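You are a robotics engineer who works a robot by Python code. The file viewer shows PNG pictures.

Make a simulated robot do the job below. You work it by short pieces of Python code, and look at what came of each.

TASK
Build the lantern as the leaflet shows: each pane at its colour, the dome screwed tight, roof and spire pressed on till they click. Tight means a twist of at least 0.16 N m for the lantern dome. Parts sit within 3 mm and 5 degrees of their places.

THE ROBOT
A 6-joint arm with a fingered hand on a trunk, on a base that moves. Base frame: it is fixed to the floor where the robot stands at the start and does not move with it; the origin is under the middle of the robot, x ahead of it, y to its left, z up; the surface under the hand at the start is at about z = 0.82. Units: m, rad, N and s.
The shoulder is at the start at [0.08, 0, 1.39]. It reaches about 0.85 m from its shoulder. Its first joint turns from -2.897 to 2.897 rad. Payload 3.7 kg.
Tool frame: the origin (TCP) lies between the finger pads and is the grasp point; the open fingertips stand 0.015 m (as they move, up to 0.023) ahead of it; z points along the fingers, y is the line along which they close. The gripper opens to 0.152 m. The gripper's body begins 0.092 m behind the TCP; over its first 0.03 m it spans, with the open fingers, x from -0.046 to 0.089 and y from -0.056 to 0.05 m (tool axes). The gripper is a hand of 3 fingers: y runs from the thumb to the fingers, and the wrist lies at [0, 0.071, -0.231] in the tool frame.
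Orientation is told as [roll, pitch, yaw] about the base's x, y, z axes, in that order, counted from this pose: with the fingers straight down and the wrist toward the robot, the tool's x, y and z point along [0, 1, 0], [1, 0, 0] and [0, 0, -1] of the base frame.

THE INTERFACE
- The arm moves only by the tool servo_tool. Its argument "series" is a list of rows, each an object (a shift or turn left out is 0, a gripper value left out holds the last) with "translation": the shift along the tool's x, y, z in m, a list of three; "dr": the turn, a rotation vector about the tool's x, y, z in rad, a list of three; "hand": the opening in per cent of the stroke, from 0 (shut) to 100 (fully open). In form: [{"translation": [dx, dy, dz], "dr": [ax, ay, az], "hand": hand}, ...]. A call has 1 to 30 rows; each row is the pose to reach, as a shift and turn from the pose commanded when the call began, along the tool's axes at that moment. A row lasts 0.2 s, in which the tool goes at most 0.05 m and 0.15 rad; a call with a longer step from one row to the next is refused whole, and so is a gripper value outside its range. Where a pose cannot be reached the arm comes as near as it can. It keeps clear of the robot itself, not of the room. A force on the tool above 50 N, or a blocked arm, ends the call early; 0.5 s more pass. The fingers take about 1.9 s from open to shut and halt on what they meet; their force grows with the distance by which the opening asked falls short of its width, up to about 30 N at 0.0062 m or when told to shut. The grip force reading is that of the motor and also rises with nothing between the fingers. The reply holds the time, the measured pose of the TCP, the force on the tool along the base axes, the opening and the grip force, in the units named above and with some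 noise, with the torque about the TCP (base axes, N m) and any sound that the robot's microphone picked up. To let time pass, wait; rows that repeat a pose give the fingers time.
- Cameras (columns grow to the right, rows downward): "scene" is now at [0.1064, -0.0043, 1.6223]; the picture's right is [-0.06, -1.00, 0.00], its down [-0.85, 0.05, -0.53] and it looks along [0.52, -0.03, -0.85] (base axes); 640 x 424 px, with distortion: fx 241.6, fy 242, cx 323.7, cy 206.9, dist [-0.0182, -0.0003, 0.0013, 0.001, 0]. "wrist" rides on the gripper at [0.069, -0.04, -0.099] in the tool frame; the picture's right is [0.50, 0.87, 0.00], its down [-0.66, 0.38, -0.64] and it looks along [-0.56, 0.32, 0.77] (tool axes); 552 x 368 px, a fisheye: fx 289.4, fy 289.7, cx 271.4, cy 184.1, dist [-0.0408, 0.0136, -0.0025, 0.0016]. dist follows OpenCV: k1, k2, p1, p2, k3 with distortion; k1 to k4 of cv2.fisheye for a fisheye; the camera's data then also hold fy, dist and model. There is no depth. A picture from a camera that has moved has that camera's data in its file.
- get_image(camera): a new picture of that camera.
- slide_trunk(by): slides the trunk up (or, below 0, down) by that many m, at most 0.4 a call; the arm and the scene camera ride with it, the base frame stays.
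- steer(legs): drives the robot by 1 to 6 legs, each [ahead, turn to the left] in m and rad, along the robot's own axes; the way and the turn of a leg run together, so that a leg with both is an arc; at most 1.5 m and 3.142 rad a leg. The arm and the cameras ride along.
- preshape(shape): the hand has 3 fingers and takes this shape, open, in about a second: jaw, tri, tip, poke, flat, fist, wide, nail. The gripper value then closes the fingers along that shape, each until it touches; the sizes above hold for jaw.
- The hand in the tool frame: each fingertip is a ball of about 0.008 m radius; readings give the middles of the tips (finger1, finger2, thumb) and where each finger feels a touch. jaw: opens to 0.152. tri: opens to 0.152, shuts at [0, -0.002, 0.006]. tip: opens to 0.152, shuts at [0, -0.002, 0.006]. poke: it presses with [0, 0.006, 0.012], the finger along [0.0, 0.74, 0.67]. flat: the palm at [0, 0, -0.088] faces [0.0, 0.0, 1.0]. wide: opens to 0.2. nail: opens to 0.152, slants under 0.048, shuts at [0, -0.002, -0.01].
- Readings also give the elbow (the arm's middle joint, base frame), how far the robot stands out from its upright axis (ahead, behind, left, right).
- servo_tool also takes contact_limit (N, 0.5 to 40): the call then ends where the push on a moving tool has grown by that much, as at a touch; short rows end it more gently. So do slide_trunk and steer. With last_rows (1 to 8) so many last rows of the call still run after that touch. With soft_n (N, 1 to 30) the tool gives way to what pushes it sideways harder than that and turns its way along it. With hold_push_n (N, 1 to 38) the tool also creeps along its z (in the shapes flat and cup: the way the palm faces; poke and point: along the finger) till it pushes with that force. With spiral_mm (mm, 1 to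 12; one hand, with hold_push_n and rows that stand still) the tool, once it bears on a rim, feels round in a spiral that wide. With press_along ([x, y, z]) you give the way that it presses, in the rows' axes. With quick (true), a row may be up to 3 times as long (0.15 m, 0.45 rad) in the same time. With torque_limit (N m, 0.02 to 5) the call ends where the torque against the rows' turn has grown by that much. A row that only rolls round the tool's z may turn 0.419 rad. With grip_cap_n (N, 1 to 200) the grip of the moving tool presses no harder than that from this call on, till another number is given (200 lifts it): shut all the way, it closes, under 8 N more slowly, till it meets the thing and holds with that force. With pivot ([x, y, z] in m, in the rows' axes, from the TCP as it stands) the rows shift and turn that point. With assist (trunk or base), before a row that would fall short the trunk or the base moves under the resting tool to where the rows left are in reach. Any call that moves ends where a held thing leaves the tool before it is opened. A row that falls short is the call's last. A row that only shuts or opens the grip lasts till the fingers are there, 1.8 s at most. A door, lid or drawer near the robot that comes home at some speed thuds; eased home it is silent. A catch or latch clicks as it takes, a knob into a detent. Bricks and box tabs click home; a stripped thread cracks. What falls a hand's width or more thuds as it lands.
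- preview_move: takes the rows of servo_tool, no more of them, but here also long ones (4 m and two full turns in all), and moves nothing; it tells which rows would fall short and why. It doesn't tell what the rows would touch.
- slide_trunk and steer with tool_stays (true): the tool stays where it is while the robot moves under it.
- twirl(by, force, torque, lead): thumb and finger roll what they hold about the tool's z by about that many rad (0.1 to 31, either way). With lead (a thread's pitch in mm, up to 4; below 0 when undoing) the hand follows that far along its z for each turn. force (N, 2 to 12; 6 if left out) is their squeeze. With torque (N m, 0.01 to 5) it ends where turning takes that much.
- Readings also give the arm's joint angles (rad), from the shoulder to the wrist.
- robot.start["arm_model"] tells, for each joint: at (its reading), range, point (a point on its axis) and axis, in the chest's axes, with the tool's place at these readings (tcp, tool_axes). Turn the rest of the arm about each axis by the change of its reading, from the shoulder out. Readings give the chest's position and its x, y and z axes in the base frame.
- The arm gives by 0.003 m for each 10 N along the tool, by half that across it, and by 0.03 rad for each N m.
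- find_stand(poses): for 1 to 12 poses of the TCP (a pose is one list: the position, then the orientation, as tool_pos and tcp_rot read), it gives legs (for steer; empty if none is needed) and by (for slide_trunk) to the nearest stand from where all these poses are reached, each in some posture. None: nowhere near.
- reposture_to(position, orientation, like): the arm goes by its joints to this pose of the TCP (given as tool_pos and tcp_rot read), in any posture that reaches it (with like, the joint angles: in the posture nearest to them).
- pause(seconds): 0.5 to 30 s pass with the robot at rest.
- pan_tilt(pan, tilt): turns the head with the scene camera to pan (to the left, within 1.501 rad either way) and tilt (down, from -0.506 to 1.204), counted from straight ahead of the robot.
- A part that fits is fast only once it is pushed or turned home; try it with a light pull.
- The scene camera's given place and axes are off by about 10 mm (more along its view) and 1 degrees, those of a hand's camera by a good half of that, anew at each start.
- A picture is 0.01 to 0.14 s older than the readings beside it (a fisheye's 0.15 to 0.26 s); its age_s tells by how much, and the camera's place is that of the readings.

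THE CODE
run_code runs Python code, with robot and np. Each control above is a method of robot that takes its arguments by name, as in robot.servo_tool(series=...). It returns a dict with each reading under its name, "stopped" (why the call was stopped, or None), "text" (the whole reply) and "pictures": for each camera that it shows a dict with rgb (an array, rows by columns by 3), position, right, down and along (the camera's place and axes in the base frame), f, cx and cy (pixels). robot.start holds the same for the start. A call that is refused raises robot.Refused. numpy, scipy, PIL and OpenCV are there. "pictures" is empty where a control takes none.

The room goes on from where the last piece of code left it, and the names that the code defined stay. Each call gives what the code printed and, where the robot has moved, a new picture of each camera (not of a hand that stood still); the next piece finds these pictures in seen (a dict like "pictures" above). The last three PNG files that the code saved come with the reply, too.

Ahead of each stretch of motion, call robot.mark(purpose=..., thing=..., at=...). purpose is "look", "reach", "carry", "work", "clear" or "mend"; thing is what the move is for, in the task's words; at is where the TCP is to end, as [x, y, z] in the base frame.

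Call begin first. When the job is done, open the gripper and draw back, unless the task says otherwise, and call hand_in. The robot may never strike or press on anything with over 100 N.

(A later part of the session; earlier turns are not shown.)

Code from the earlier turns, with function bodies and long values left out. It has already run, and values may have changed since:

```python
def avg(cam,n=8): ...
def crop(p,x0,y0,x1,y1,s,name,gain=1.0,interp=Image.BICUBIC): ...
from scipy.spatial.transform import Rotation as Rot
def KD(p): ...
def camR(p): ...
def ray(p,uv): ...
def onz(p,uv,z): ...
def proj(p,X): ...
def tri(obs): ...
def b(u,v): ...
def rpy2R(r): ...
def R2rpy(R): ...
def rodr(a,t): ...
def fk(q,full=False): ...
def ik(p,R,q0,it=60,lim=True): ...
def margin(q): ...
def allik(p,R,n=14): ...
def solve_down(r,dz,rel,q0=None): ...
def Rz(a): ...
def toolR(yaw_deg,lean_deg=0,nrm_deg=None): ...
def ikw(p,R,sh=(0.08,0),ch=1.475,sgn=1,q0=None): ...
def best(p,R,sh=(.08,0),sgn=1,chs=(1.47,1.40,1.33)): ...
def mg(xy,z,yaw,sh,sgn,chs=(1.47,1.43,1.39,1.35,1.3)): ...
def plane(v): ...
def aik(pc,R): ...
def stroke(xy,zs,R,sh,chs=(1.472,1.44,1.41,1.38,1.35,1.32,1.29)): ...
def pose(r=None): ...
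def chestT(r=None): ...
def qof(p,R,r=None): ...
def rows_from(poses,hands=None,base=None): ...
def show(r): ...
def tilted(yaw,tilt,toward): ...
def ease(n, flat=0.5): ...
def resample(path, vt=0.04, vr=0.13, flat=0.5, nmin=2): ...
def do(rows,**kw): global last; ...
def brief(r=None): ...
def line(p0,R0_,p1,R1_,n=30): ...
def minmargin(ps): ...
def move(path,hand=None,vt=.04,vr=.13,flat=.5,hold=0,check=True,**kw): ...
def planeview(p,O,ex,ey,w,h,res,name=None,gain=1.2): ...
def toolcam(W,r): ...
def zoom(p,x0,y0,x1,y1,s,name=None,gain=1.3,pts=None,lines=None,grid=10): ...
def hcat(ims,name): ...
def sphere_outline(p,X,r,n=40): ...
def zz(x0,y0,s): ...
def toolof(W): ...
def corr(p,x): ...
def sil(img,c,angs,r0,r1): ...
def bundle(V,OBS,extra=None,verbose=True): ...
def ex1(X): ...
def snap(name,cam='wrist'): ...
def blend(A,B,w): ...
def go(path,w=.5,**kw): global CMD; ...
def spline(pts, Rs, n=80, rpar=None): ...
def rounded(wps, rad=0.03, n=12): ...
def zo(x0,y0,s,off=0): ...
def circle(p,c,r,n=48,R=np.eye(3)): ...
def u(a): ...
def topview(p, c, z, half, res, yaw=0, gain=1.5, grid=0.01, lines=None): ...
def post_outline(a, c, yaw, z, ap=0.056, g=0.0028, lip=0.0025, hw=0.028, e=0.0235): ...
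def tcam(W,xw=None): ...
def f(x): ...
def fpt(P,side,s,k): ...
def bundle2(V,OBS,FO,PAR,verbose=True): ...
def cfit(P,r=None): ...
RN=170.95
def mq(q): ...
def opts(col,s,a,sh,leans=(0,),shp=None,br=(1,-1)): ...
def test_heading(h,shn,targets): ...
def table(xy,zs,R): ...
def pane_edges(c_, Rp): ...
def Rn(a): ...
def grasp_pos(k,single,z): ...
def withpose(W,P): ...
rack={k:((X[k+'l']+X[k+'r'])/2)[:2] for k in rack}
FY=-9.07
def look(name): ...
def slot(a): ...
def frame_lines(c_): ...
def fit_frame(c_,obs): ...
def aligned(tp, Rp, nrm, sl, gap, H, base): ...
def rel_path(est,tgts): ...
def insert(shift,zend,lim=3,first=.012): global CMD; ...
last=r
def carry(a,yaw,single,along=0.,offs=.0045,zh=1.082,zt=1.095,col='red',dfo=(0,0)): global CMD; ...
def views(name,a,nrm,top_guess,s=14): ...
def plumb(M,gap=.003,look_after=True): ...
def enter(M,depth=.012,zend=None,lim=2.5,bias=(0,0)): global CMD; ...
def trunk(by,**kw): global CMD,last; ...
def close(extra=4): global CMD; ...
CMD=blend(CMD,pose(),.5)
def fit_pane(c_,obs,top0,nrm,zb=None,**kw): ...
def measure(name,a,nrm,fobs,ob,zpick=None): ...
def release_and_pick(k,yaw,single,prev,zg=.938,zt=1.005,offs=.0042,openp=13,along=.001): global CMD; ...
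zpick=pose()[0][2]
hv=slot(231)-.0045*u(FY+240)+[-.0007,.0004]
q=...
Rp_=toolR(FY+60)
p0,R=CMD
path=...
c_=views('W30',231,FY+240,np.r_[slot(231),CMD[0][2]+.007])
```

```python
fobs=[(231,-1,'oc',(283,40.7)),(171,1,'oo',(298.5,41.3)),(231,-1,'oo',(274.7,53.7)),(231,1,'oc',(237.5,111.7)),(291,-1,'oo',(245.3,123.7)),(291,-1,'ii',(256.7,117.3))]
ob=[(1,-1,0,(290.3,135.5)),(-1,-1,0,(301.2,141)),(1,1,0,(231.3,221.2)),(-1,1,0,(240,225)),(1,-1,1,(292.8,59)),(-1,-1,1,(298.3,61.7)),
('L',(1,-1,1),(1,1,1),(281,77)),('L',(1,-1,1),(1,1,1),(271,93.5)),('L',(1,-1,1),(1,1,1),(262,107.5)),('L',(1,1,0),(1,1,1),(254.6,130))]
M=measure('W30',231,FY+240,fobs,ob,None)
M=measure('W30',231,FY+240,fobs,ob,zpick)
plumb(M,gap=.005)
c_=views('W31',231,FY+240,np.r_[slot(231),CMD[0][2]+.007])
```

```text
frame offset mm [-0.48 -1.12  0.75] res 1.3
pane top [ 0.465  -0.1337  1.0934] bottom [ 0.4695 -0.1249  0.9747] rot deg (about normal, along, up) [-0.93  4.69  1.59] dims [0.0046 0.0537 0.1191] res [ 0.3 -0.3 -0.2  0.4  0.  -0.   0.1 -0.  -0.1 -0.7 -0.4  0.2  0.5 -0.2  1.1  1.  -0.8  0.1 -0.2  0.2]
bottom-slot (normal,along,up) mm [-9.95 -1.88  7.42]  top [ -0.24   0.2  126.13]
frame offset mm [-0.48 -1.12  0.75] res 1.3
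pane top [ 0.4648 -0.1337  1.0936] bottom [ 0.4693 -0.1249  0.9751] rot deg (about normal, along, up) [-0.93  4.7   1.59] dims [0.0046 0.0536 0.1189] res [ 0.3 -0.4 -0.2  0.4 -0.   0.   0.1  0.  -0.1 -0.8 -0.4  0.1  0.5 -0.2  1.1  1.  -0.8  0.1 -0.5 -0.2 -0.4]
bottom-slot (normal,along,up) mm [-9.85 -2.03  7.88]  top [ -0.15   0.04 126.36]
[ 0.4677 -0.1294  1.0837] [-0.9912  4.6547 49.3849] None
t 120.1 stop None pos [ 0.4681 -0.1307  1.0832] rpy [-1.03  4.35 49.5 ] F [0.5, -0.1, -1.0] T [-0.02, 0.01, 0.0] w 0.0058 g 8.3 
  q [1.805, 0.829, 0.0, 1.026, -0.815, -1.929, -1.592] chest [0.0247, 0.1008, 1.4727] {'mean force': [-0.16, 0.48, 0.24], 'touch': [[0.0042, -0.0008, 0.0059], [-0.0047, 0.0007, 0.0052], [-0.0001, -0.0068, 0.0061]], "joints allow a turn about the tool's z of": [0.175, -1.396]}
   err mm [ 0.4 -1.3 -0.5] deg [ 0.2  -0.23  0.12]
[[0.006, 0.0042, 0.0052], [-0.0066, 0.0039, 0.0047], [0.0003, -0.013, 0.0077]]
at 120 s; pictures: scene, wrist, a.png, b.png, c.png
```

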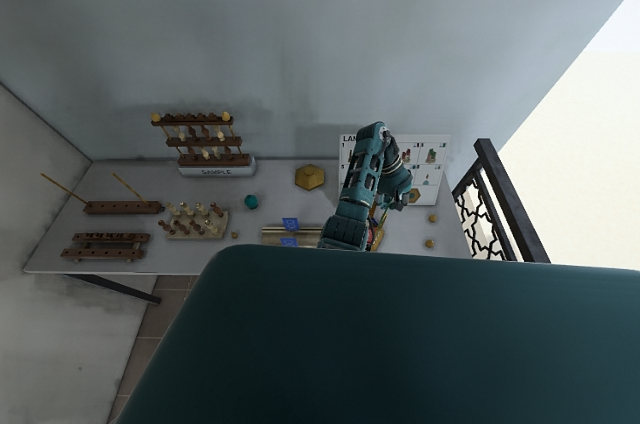

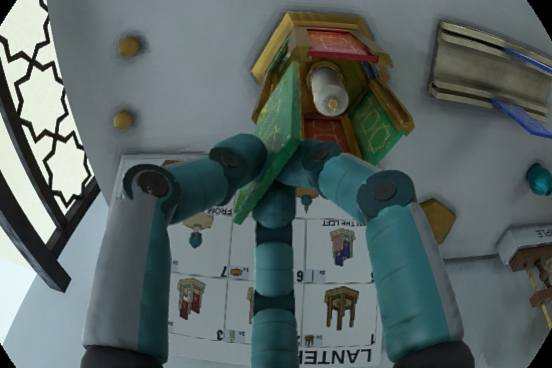

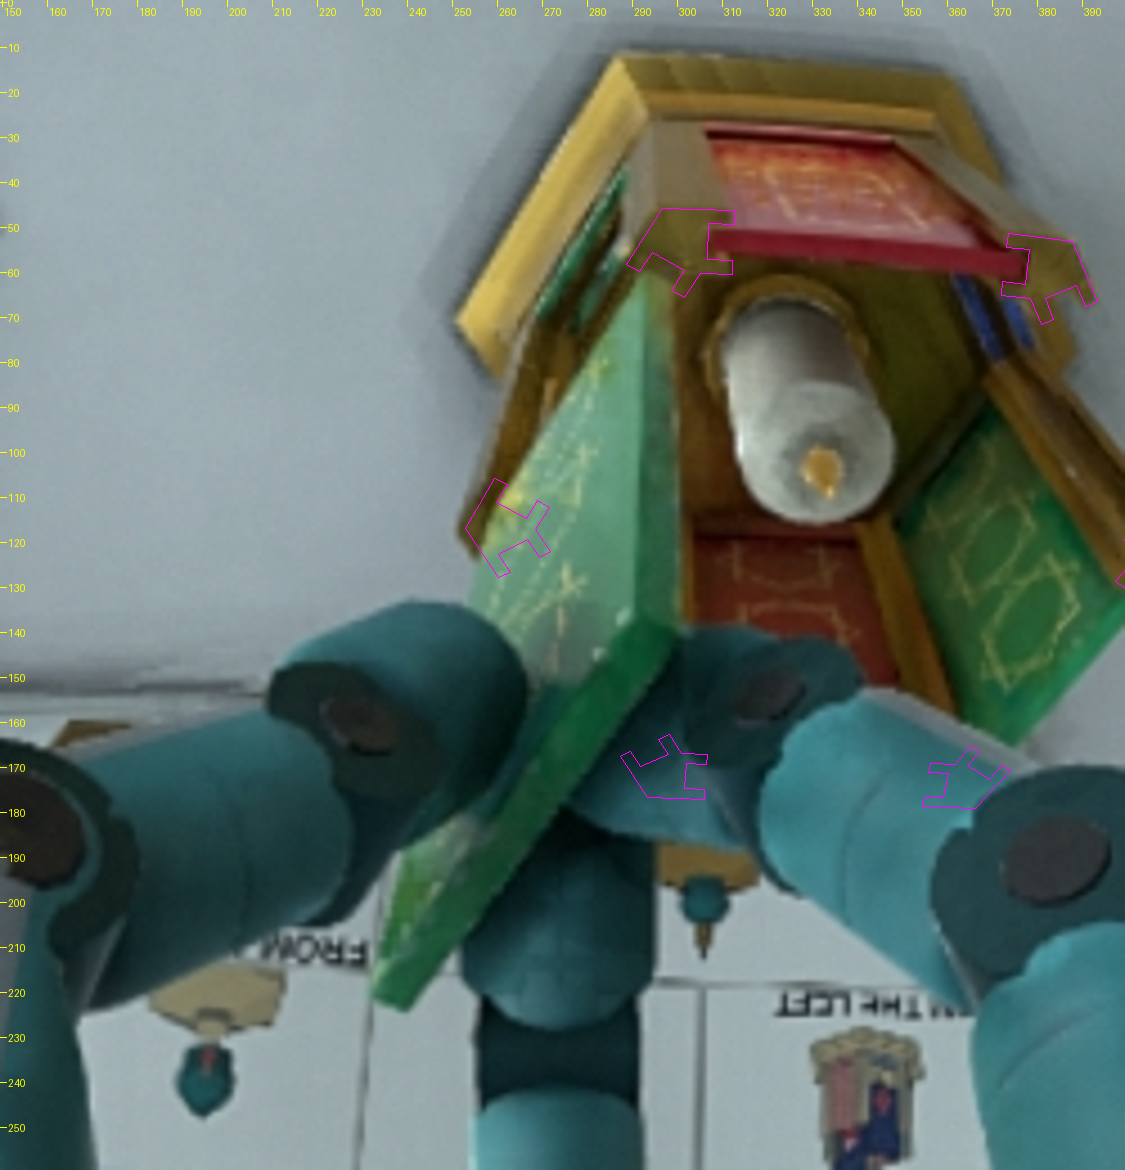

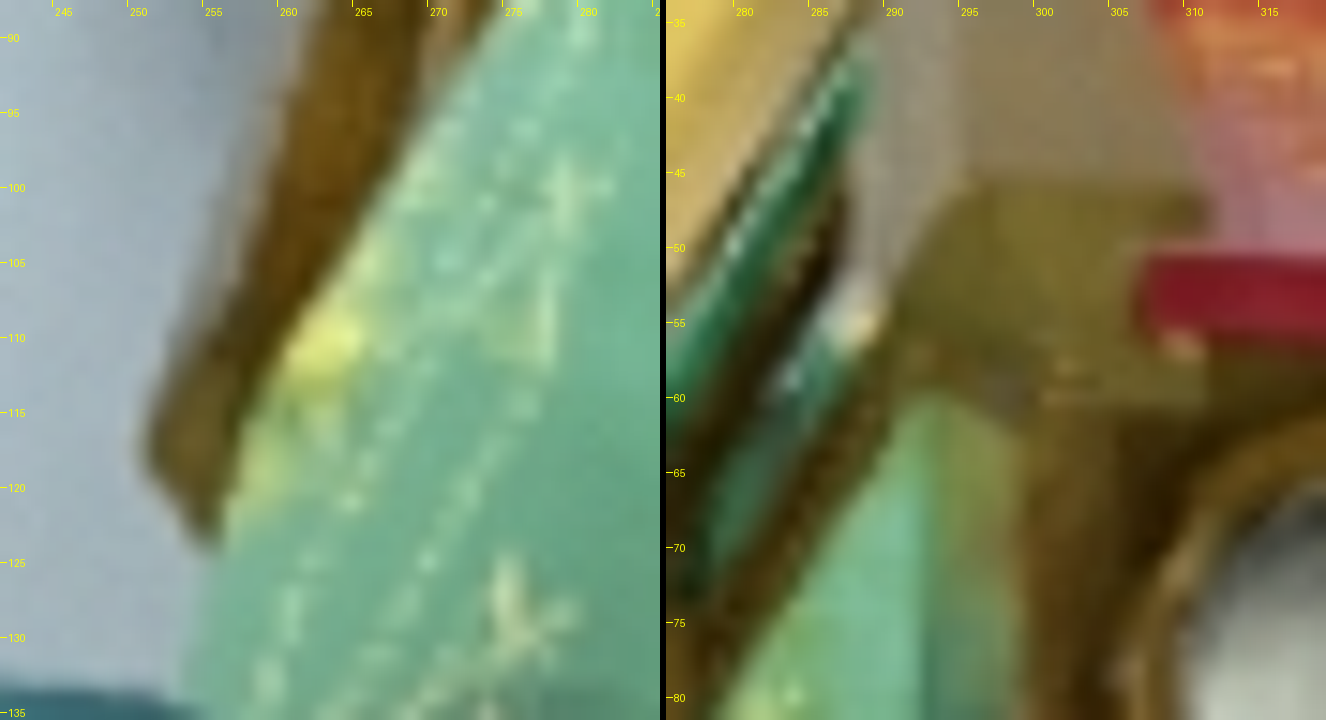

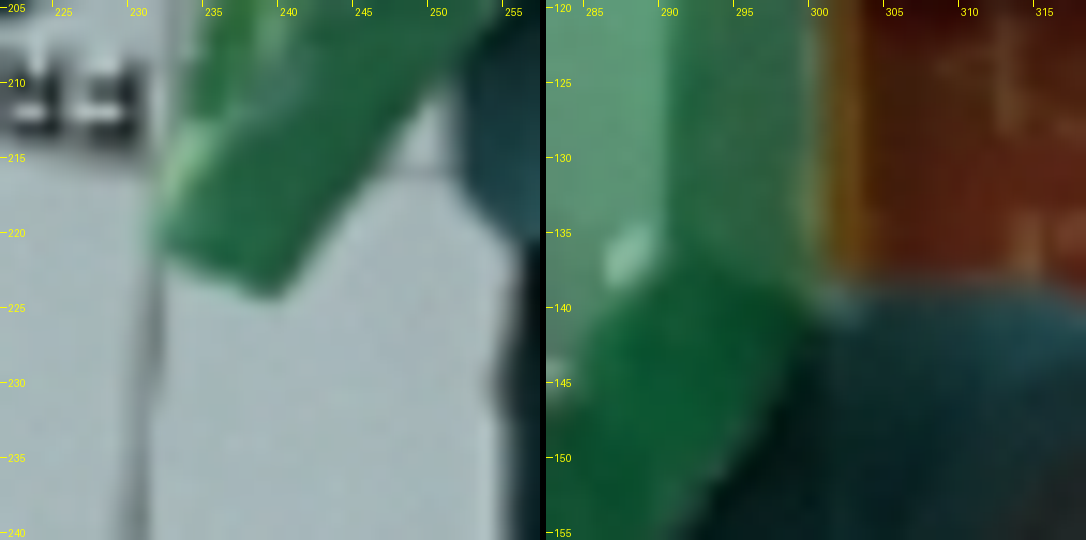

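```python
fobs=[(231,-1,'oc',(295.7,45.7)),(171,1,'oo',(311.7,46.2)),(171,1,'ii',(311.5,60.8)),(231,1,'oc',(250.8,117.8))]
ob[4]=(1,-1,1,(292.6,59.4));ob[5]=(-1,-1,1,(298.3,62));ob[6]=('L',(1,-1,1),(1,1,1),(280.6,77));ob[7]=('L',(1,-1,1),(1,1,1),(270.7,93.5));ob[8]=('L',(1,-1,1),(1,1,1),(261.7,107.5))
M=measure('W31',231,FY+240,fobs,ob,zpick)
r=enter(M,zend=.99,lim=3.2)
if not r['stopped']:
    r=trunk(zpick+.017-.99,contact_limit=3.5)
c_=look('W32');zoom(c_,150,30,400,260,4.5,'a.png',gain=1.5,grid=20)
```

```text
frame offset mm [-0.12 -0.89  0.75] res 1.5
pane top [ 0.4647 -0.1344  1.0911] bottom [ 0.465  -0.1344  0.9722] rot deg (about normal, along, up) [ 0.1   0.11 -0.  ] dims [0.0047 0.0536 0.1189] res [ 0.2 -0.3 -0.1  0.5 -0.1 -0.1  0.2  0.  -0.3 -1.3 -0.9 -0.1  1.1  0.2  1.5  1.7  0.1  0.2 -0.6 -0.2 -0.5]
bottom-slot (normal,along,up) mm [0.64 0.5  4.94]  top [  0.87   0.29 123.83]
target [ 0.4681 -0.129   1.0835] [-0.9039  4.6762 49.4289] touch z 1.0785687130645343 23 {'q4': (np.float64(0.64), np.float64(1.03)), 'q6': np.float64(-1.93), 'q7': (np.float64(-1.59), np.float64(-1.32))}
t 125.2 stop None pos [ 0.4682 -0.1296  0.9908] rpy [-1.03  4.35 49.5 ] F [-0.5, -0.6, 0.2] T [0.01, 0.0, -0.01] w 0.0057 g 8.2 
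  q [1.803, 0.843, 0.0, 0.641, -0.754, -1.665, -1.323] chest [0.0246, 0.1006, 1.4727] {'touch': [[0.0047, -0.0013, 0.0063], [-0.0054, 0.0001, 0.0056], [-0.0005, -0.0078, 0.006]], "joints allow a turn about the tool's z of": [0.175, -1.571]}
[[0.0061, 0.0039, 0.0051], [-0.0068, 0.0046, 0.0045], [0.0003, -0.013, 0.0077]]
t 127.8 stop the force on the tool changed by as much as was asked; the commanded pose is now the measured one pos [ 0.4683 -0.1294  0.9604] rpy [-0.92  4.35 49.5 ] F [-1.2, 0.0, 0.9] T [-0.02, 0.05, -0.03] w 0.0057 g 7.6 
  q [1.803, 0.843, 0.0, 0.639, -0.756, -1.665, -1.323] chest [0.0245, 0.1017, 1.4446] {'touch': [[0.0052, -0.0006, 0.0059], [-0.0046, -0.0009, 0.0049], [0.0, -0.0069, 0.0056]]}
at 128 s; pictures: scene, wrist, a.png
```

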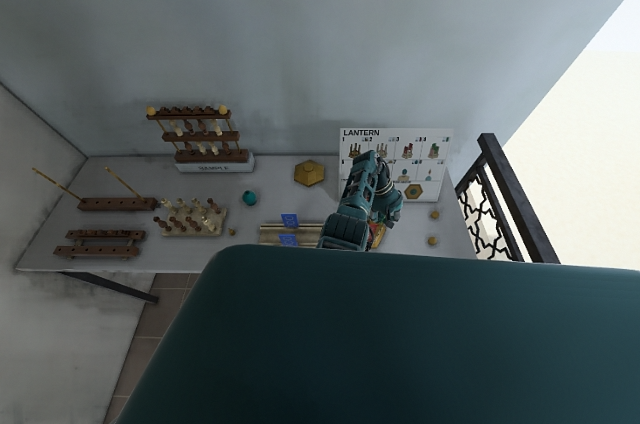

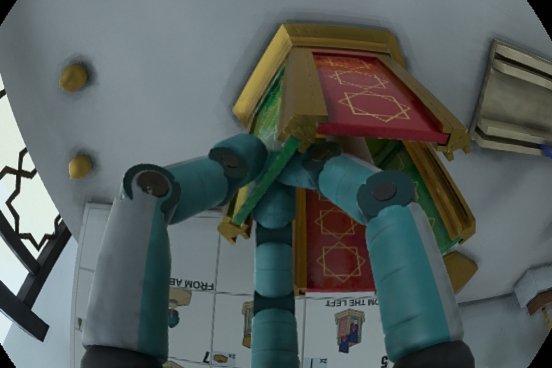

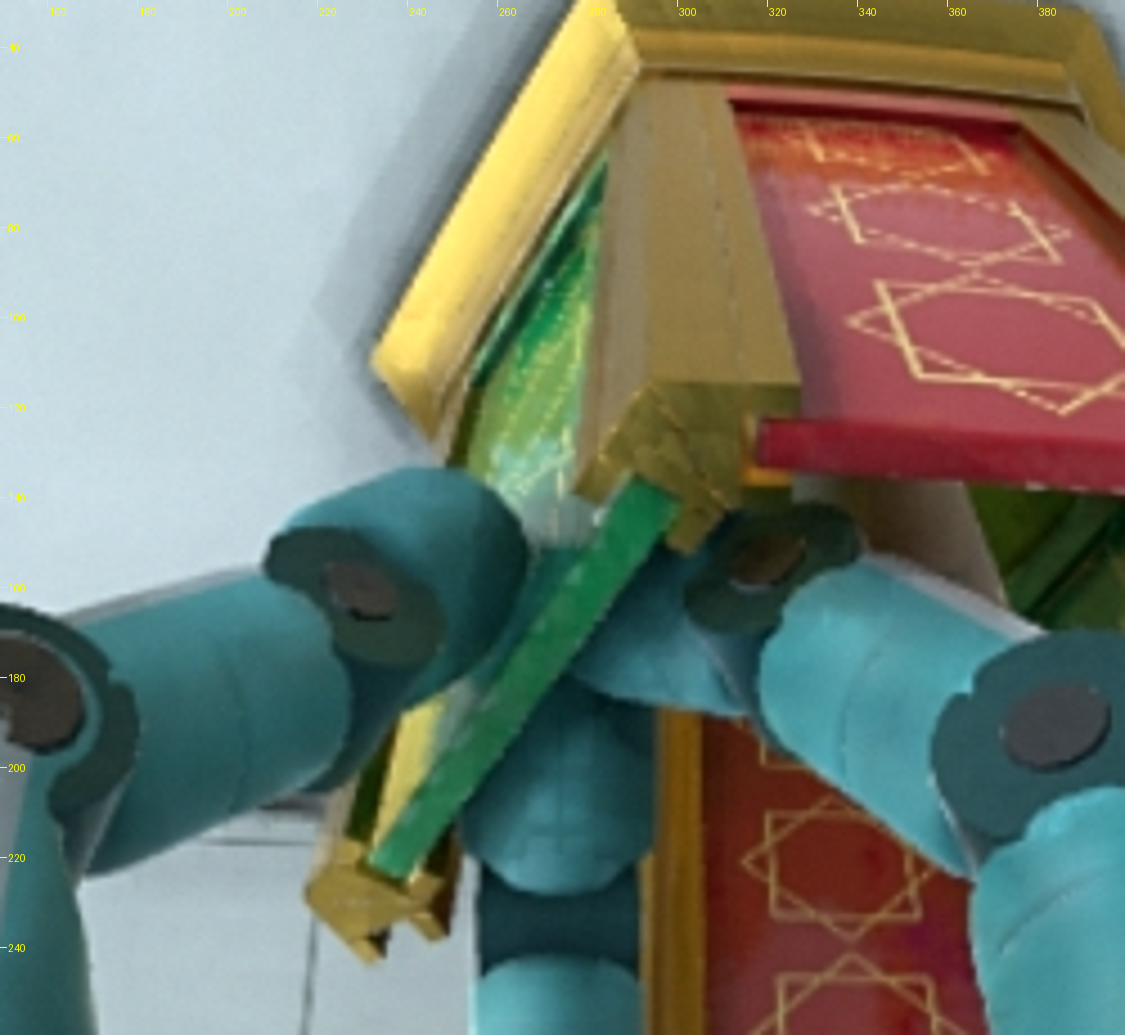

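```python
INH_std=(M['est'][1].T@(M['tp']-M['est'][0]),M['est'][1].T@M['Rp'],zpick)
CMD=pose()
robot.mark(purpose='clear',thing='green pane',at=[CMD[0][0],CMD[0][1],1.0])
r=do([{'hand':13}]);brief(r)
r=trunk(min(.029,last['trunk travel left (down, up)'][1]-.001));CMD=blend(CMD,pose(),.5)
def pick(k,yaw,single,zg=.938,zt=1.005,offs=.0042,openp=13,along=.001):
    Rg=toolR(yaw);gp=np.r_[rack[k]-offs*u(single)+along*u(81),zg];p0,R=CMD
    mid=blend((np.r_[p0[:2],zt+.01],R),(np.r_[gp[:2],zt],Rg),.6)
    path=rounded([CMD,(np.r_[p0[:2],zt+.01],R),(np.r_[gp[:2],zt-.005],toolR(yaw-6)),(gp+[0,0,.03],Rg),(gp,Rg)],[.018,.025,.005]);print(minmargin(path))
    robot.mark(purpose='reach',thing='blue pane',at=gp.tolist())
    go(path,vt=.032,vr=.14,hand=lambda s:openp+(24-openp)*np.clip((s-.2)*2.5,0,1),flat=.5)
    close()
pick('bN',RN,RN-180)
zpick=pose()[0][2]
c_=look('W33');zoom(c_,150,30,400,260,4.5,'a.png',lines=[proj(c_,e) for e in pane_edges(np.r_[rack['bN'],.945],Rn(RN))])
```

```text
t 129.2 stop None pos [ 0.4662 -0.128   0.9597] rpy [-0.92  4.35 49.5 ] F [1.4, -0.8, -0.7] T [0.03, 0.0, 0.0] w 0.0193 g 0.0 
  q [1.803, 0.843, 0.0, 0.639, -0.754, -1.663, -1.321] chest [0.0242, 0.102, 1.4445] {'mean force': [-0.12, 0.12, 0.45], "joints allow a turn about the tool's z of": [0.175, -1.571]}
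t 130.3 stop None pos [ 0.4665 -0.1287  0.9893] rpy [-1.03  4.35 49.5 ] F [-0.2, 0.3, 0.2] T [0.05, -0.01, 0.01] w 0.0196 g 0.0 
  q [1.805, 0.841, 0.0, 0.642, -0.754, -1.665, -1.323] chest [0.0241, 0.1013, 1.4719] {}
{'q4': (np.float64(0.64), np.float64(1.84)), 'q6': np.float64(-1.76), 'q7': (np.float64(-2.89), np.float64(-1.32))}
t 134.8 stop None pos [0.4571 0.2016 0.9388] rpy [  0.11   0.   170.86] F [0.6, -0.9, 0.1] T [0.03, 0.0, -0.03] w 0.0356 g 0.1 
  q [1.246, 0.15, 0.0, 1.663, -0.182, -1.14, -2.866] chest [0.0238, 0.1014, 1.4719] {"joints allow a turn about the tool's z of": [1.745, 0.0]}
   err mm [-0.5  0.7  0.8] deg [-0.11  0.02 -0.09]
t 137.1 stop None pos [0.4573 0.2015 0.9387] rpy [  0.     0.06 170.68] F [0.6, 0.6, -0.7] T [0.04, -0.01, 0.02] w 0.0064 g 7.7 
  q [1.246, 0.148, 0.0, 1.665, -0.182, -1.138, -2.866] chest [0.0239, 0.1014, 1.4719] {'mean force': [0.2, -0.07, 0.24], 'touch': [[0.007, -0.0011, 0.0053], [-0.0078, -0.0006, 0.0051], [0.0002, -0.0068, 0.007]], "joints allow a turn about the tool's z of": [1.745, 0.0]}
[[0.0083, 0.0045, 0.0047], [-0.0085, 0.0045, 0.0051], [-0.0002, -0.0121, 0.0056]]
at 137 s; pictures: scene, wrist, a.png
```

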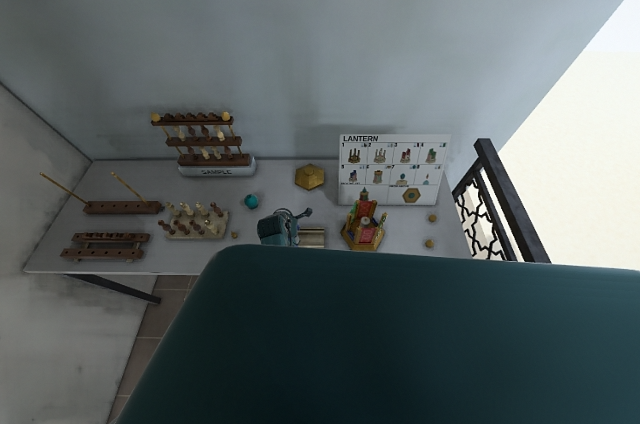

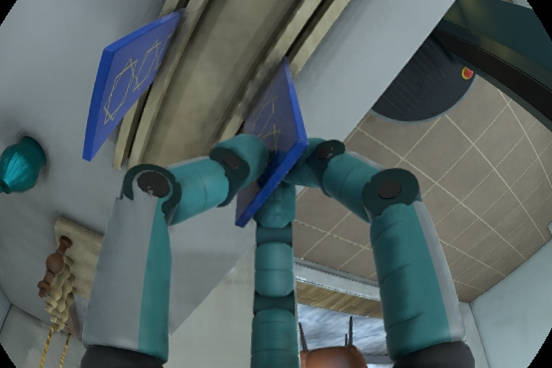

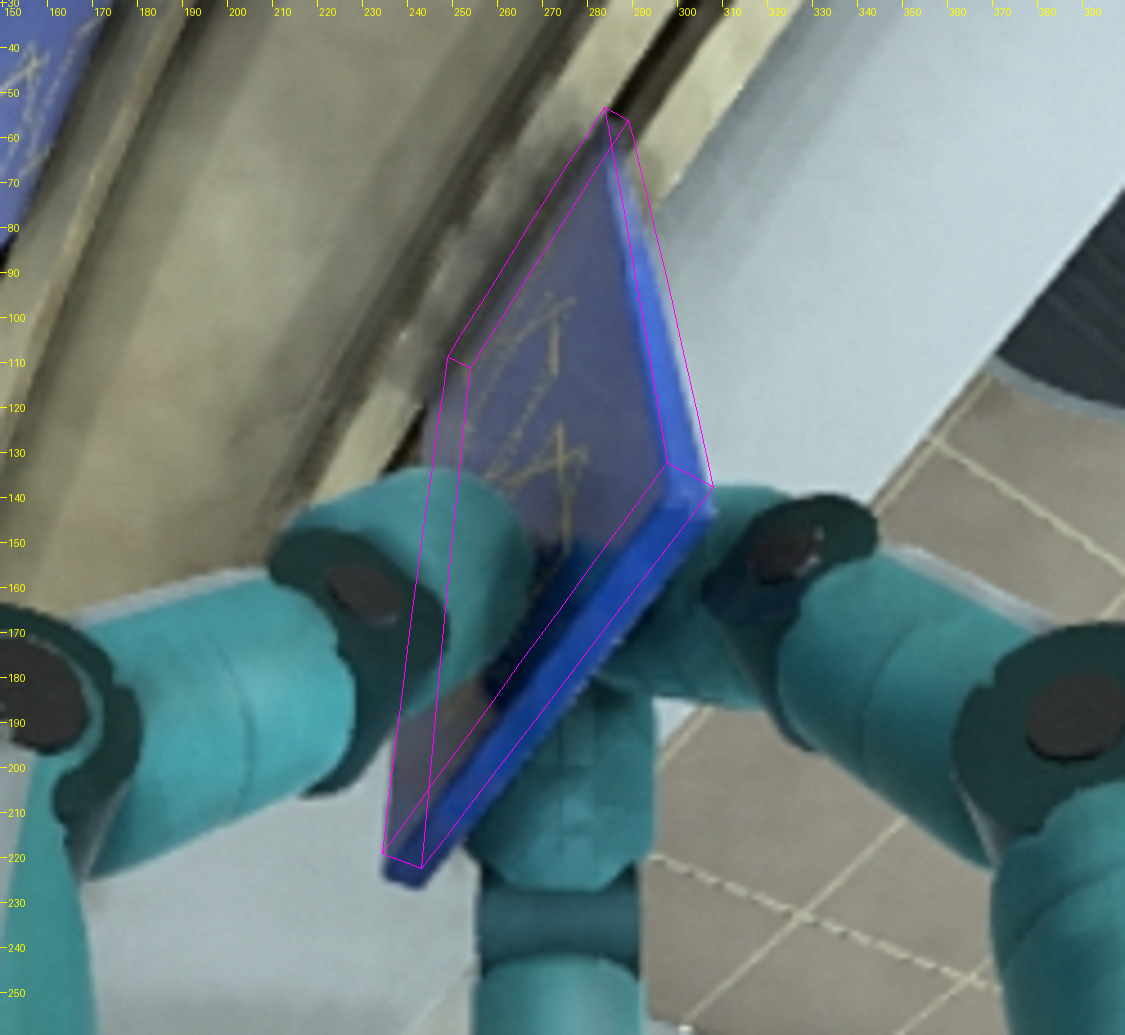

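```python
def carry_pre(a,nrm,INH,w=.8,zh=1.086,zt=1.096,dfo=(-.0006,.0003),turn0=.975):
    R_full=Rn(nrm)@INH[1].T;R_=blend((np.zeros(3),toolR(nrm-180)),(np.zeros(3),R_full),w)[1]
    hv=(np.r_[slot(a)+dfo,0]-R_@INH[0])[:2];p0,R=CMD
    robot.mark(purpose='carry',thing='blue pane',at=[*hv,.96])
    path=rounded([CMD,(np.r_[p0[:2],turn0],R),(np.r_[p0[:2]+[0,-.01],1.05],toolR(158)),(np.r_[p0[:2]+[0,-.08],zt],toolR(140)),(np.r_[hv,zt],R_),(np.r_[hv,zh],R_)],[.01,.03,.04,.008]);print(minmargin(path))
    go(path,vt=.032,vr=.12,hold=2,flat=.5);print(last['fingertips'])
carry_pre(111,FY+300,INH_std)
c_=views('W34',111,FY+300,np.r_[slot(111),CMD[0][2]+.007])
```

```text
{'q4': (np.float64(1.67), np.float64(2.0)), 'q6': np.float64(-1.75), 'q7': (np.float64(-2.89), np.float64(-2.43))}
t 140.4 stop None pos [ 0.4774 -0.0309  1.0867] rpy [ -0.74   3.61 110.12] F [0.0, -0.7, -1.0] T [-0.02, -0.01, 0.01] w 0.0061 g 8.4 
  q [1.658, 0.492, 0.0, 1.7, -0.569, -1.641, -2.438] chest [0.0237, 0.1016, 1.4719] {'mean force': [0.29, 0.24, -0.66], 'touch': [[0.0063, -0.0011, 0.0058], [-0.0056, -0.0013, 0.005], [0.0, -0.0069, 0.0063]], "joints allow a turn about the tool's z of": [0.698, -0.524]}
   err mm [-0.2  1.3  0.7] deg [ 0.07 -0.02  0.35]
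[[0.0071, 0.0045, 0.0047], [-0.0079, 0.0039, 0.0043], [-0.0003, -0.0135, 0.0073]]
at 140 s; pictures: scene, wrist, a.png, b.png, c.png
```

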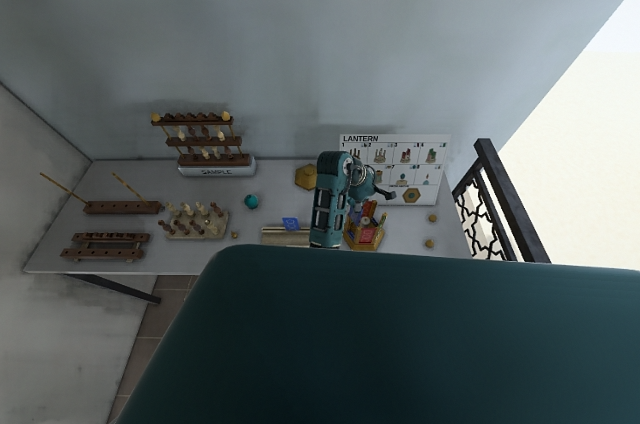

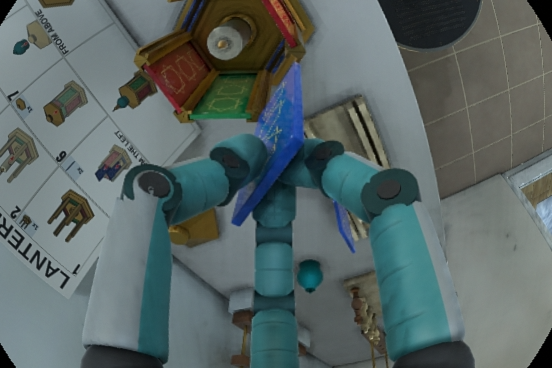

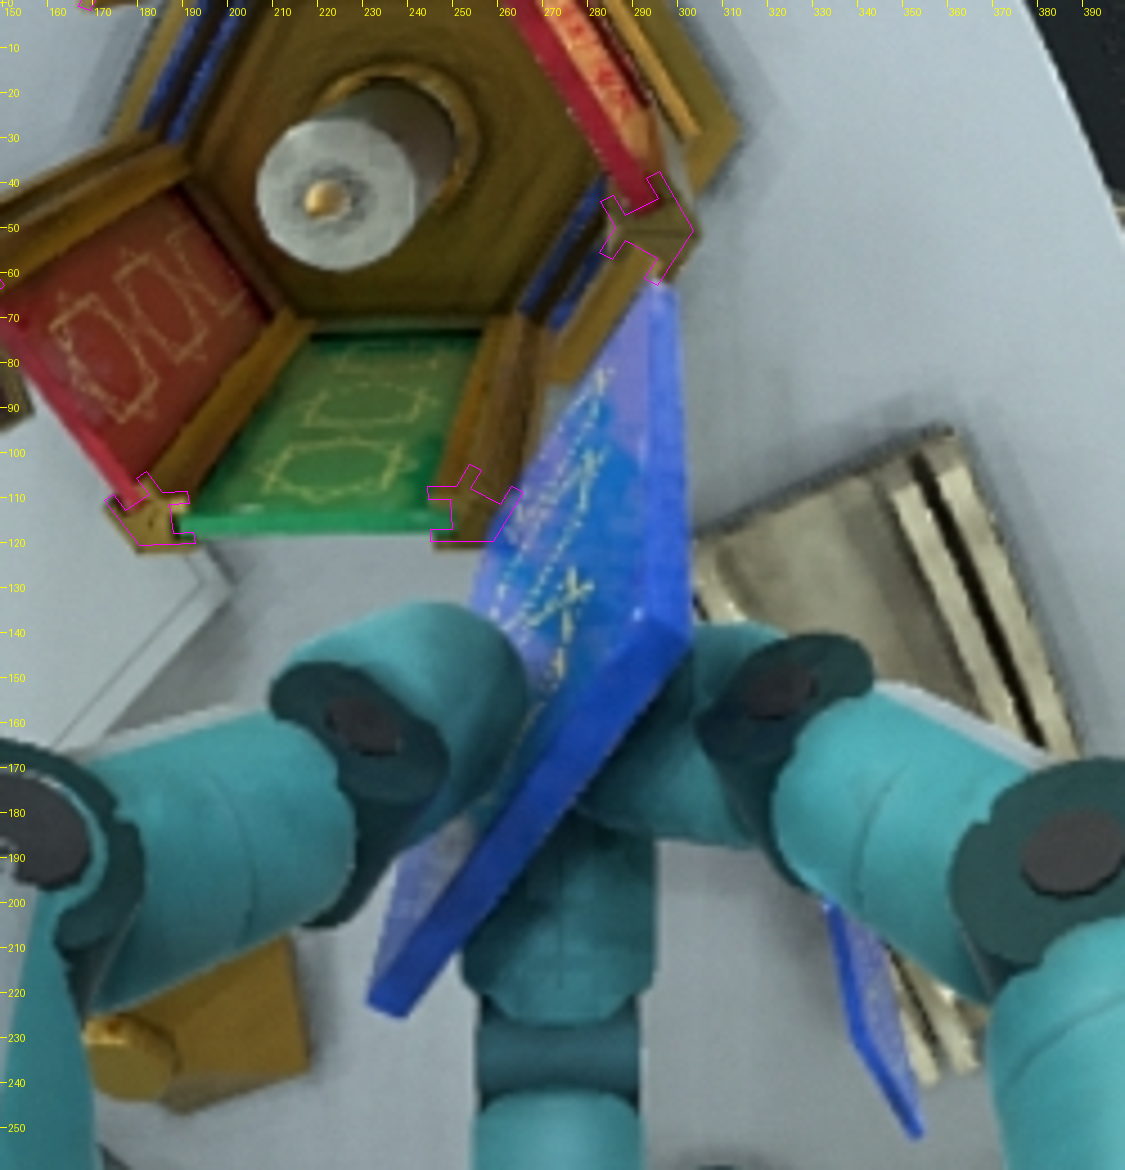

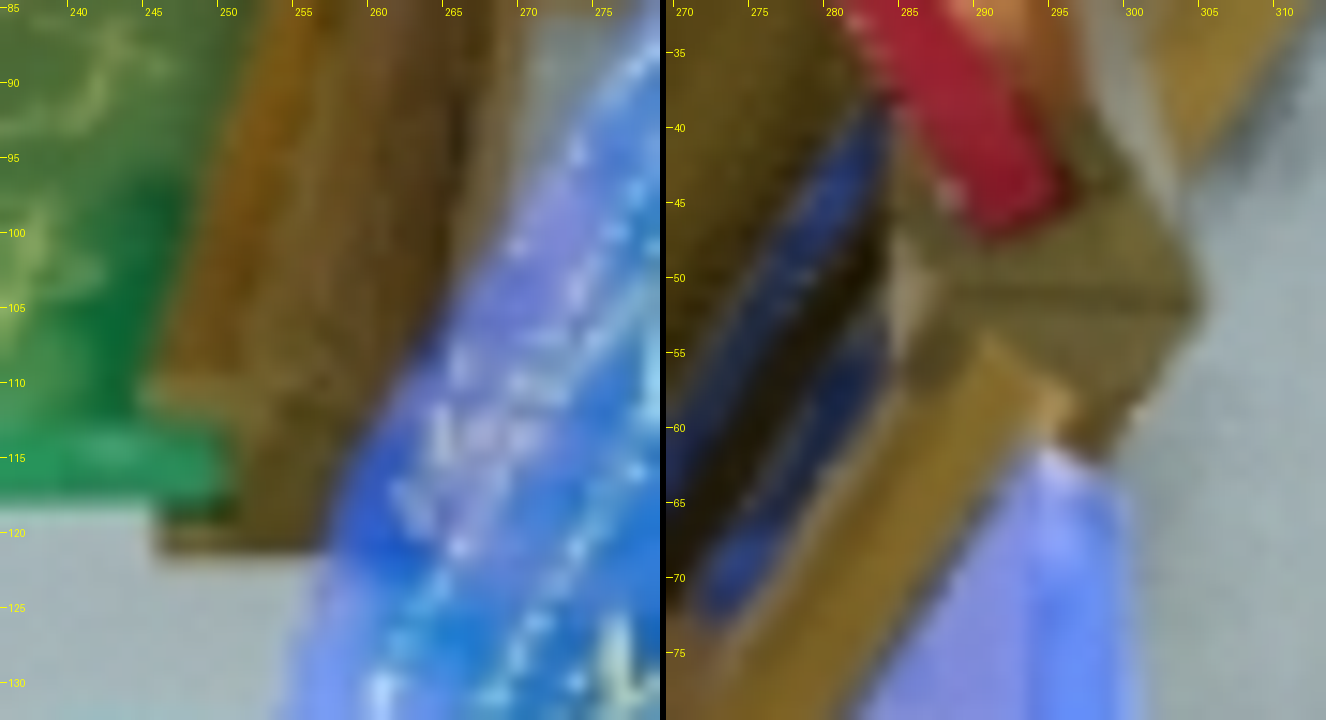

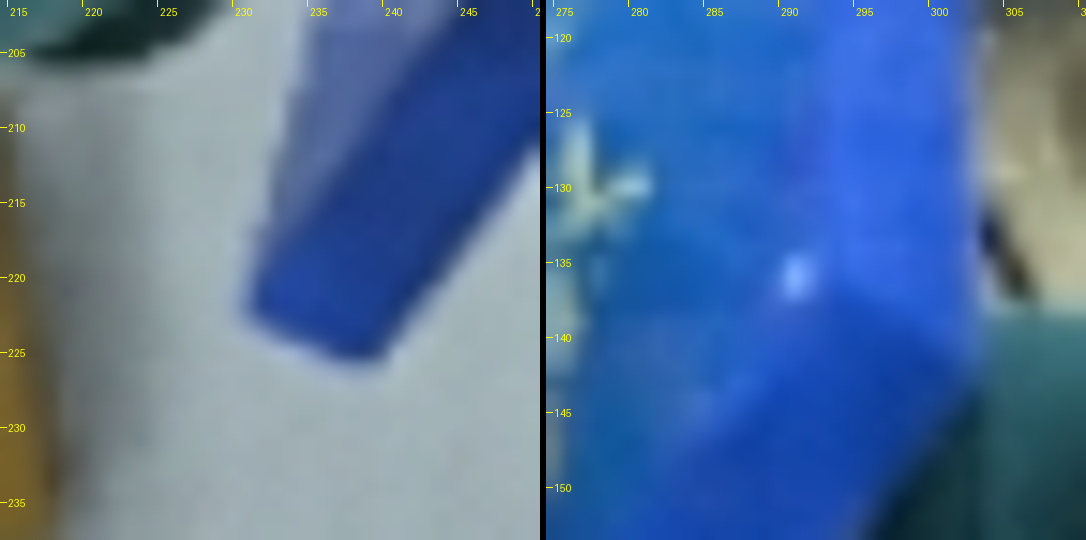

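```python
fobs=[(111,1,'oc',(305.5,52)),(51,1,'oo',(245.7,121.7)),(51,1,'ii',(244.8,109.7)),(51,-1,'oc',(180.3,122.3))]
ob=[(1,-1,0,(292.3,135.8)),(-1,-1,0,(303.3,141.5)),(1,1,0,(230.5,222.5)),(-1,1,0,(239.5,226.5)),(1,-1,1,(294.2,60.5)),(-1,-1,1,(300,63.5)),
('L',(1,-1,1),(1,1,1),(282.5,78)),('L',(1,-1,1),(1,1,1),(272,93.5)),('L',(1,-1,1),(1,1,1),(262,109.3)),('L',(1,1,0),(1,1,1),(254.6,130))]
M=measure('W34',111,FY+300,fobs,ob,zpick)
```

```text
frame offset mm [0.15 1.16 1.24] res 1.7
pane top [ 0.4794 -0.0365  1.0955] bottom [ 0.4788 -0.0335  0.9766] rot deg (about normal, along, up) [ 0.28  1.45 -0.33] dims [0.0047 0.0538 0.119 ] res [ 0.3 -0.4  0.2  0.8 -0.3 -0.3 -0.3 -0.1 -0.3 -0.8 -1.1 -0.2 -0.4  1.   0.9  0.2  0.2  0.5 -0.1 -0.  -0. ]
bottom-slot (normal,along,up) mm [-3.29 -0.54  8.85]  top [ -0.28  -1.12 127.79]
at 140 s; pictures: none, as the robot has not moved
```

```python
def enter(M,zend,lim=3.2,gap0=.004):
    global CMD
    A=aligned(M['tp'],M['Rp'],M['nrm'],M['sl'],0,M['H'],M['est']);tg=rel_path(M['est'],[A])[0]
    zc=tg[0][2];p=tg[0].copy();p[2]=min(CMD[0][2],zc+gap0)
    n=max(2,int(np.ceil(max(np.linalg.norm(p-CMD[0])/.005,Rot.from_matrix(tg[1]@CMD[1].T).magnitude()/.02))))
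    ps=[blend(CMD,(p,tg[1]),(i+1)/n) for i in range(n)]
    z=p[2]
    while z>zend+1e-4 and len(ps)<30:
        z=max(zend,z-(.0022 if z>zc-.004 else .0055));ps.append((np.r_[p[:2],z],tg[1]))
    print('target',p,np.degrees(R2rpy(tg[1])),'touch z',zc,len(ps),ps[-1][0][2],minmargin(ps))
    r=do(rows_from(ps,base=CMD),contact_limit=lim);brief(r);print(r['fingertips'])
    CMD=(np.r_[p[:2],pose(r)[0][2]],tg[1]) if r['stopped'] else ps[-1]
    return r
r=enter(M,zpick+.016)
c_=look('W35');zoom(c_,150,30,400,260,4.5,'a.png',gain=1.5,grid=20)
```

```text
target [ 0.4786 -0.0316  1.0814] [ -0.4698   5.0959 110.2993] touch z 1.0774008346004478 28 0.9547 {'q4': (np.float64(1.36), np.float64(1.7)), 'q6': np.float64(-1.63), 'q7': (np.float64(-2.43), np.float64(-2.18))}
t 147.0 stop stopped in row 28: the force on the tool changed by as much as was asked; the commanded pose now lies on the row's line, as far along as the tool got pos [ 0.4784 -0.0324  0.9591] rpy [ -0.4    4.98 110.18] F [-0.2, 0.4, 0.6] T [0.0, -0.01, 0.01] w 0.0059 g 8.2 
  q [1.648, 0.38, 0.0, 1.375, -0.621, -1.267, -2.187] chest [0.0236, 0.1015, 1.4718] {'touch': [[0.0056, -0.0004, 0.0059], [-0.0047, 0.0, 0.0063], [0.0001, -0.0067, 0.0055]], "joints allow a turn about the tool's z of": [2.793, -0.524], 'stopped in row 28': "the force on the tool changed by as much as was asked; the commanded pose now lies on the row's line, as far along as the tool got"}
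[[0.0071, 0.0045, 0.0047], [-0.0079, 0.0039, 0.0043], [-0.0003, -0.0135, 0.0073]]
at 147 s; pictures: scene, wrist, a.png
```

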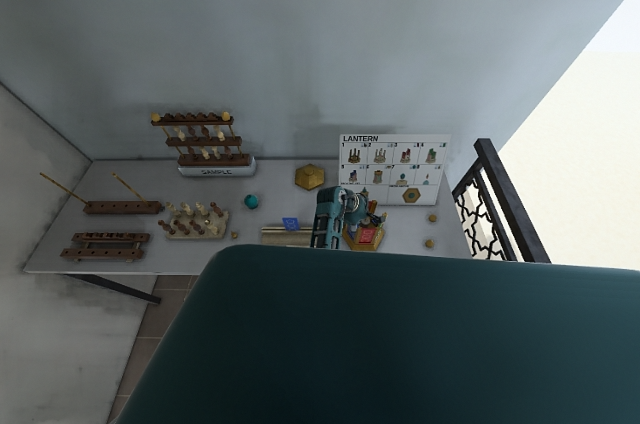

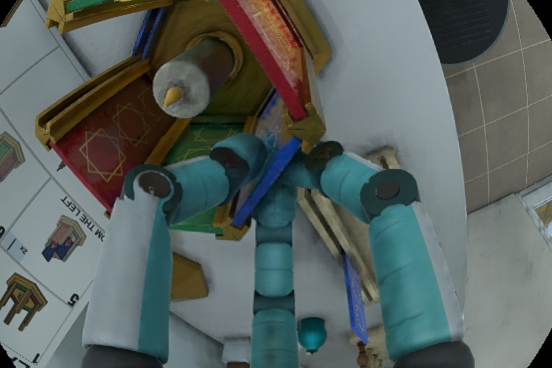

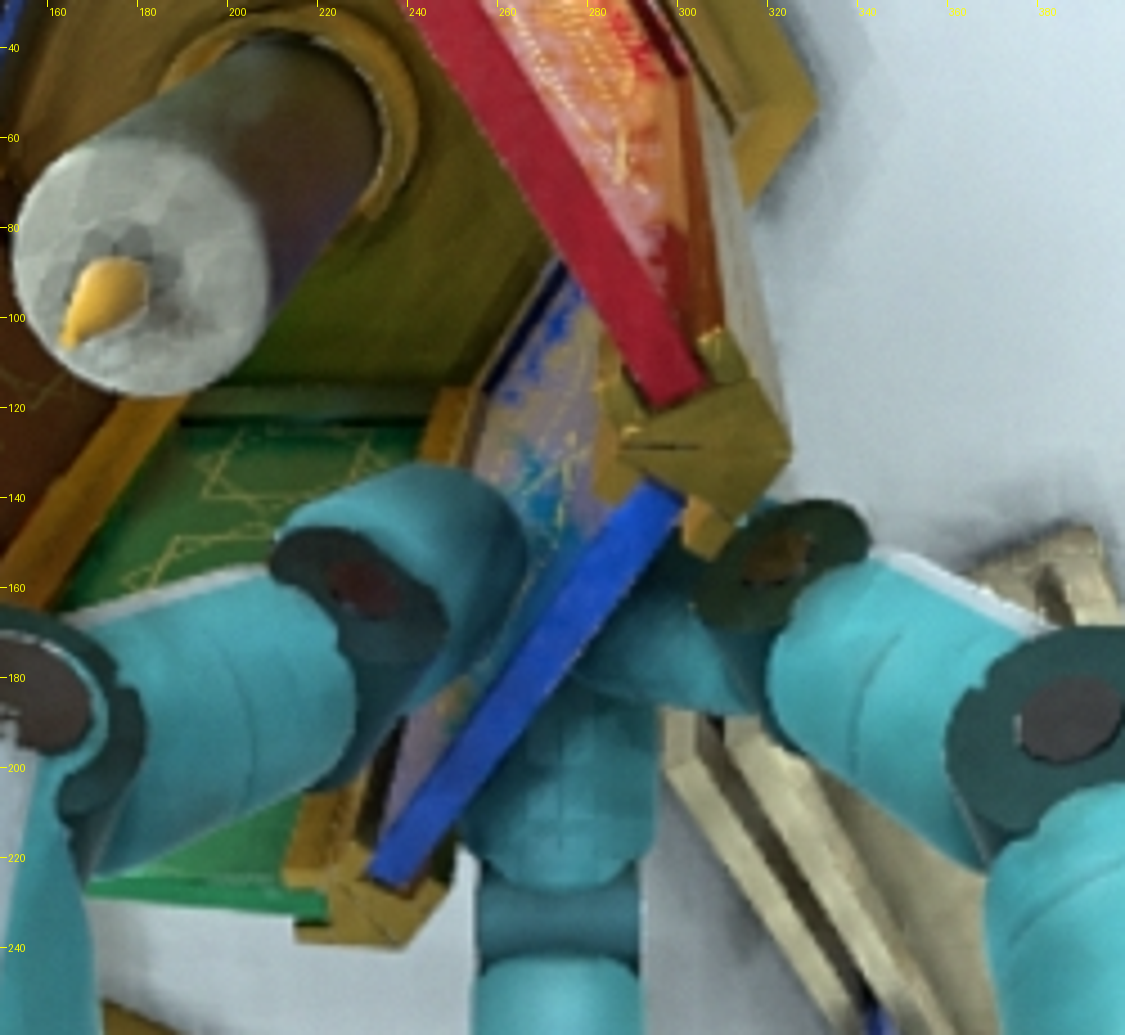

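```python
INH_std=(M['est'][1].T@(M['tp']-M['est'][0]),M['est'][1].T@M['Rp'],zpick)
robot.mark(purpose='clear',thing='blue pane',at=[CMD[0][0],CMD[0][1],1.0])
r=do([{'hand':13}]);brief(r)
pick('bF',RN,RN-180)
zpick=pose()[0][2]
c_=look('W36');zoom(c_,150,30,400,260,4.5,'a.png',lines=[proj(c_,e) for e in pane_edges(np.r_[rack['bF'],.945],Rn(RN))])
```

```text
t 148.3 stop None pos [ 0.4786 -0.0327  0.9587] rpy [ -0.4    4.98 110.18] F [-0.8, 0.6, 0.7] T [-0.01, 0.03, -0.02] w 0.0209 g 0.0 
  q [1.648, 0.382, 0.0, 1.374, -0.623, -1.265, -2.185] chest [0.0238, 0.1014, 1.4719] {'mean force': [-0.45, 0.28, 0.81], "joints allow a turn about the tool's z of": [2.793, -0.524]}
{'q4': (np.float64(1.31), np.float64(1.6)), 'q6': np.float64(-1.42), 'q7': (np.float64(-2.92), np.float64(-2.19))}
t 151.5 stop None pos [0.5378 0.1864 0.9375] rpy [  0.17   0.   171.03] F [-0.2, 0.1, -0.1] T [0.01, -0.03, -0.02] w 0.0367 g 0.1 
  q [1.297, 0.389, 0.0, 1.306, -0.154, -1.012, -2.908] chest [0.0238, 0.1016, 1.4719] {"joints allow a turn about the tool's z of": [1.745, 0.0]}
   err mm [ 0.9 -1.7 -0.5] deg [-0.17  0.03  0.08]
t 154.0 stop None pos [0.538  0.1862 0.9377] rpy [  0.17   0.11 171.03] F [0.0, 0.3, 0.1] T [0.01, -0.04, 0.02] w 0.0073 g 8.5 
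  q [1.297, 0.389, 0.0, 1.307, -0.155, -1.012, -2.906] chest [0.024, 0.1014, 1.4719] {'mean force': [0.03, 0.06, -0.02], 'touch': [[0.0075, -0.0004, 0.0055], [-0.0085, -0.0013, 0.0047], [0.0003, -0.0071, 0.0053]], "joints allow a turn about the tool's z of": [1.745, 0.0]}
[[0.0077, 0.0048, 0.0051], [-0.0082, 0.0048, 0.0048], [0.0006, -0.0116, 0.0057]]
at 154 s; pictures: scene, wrist, a.png
```

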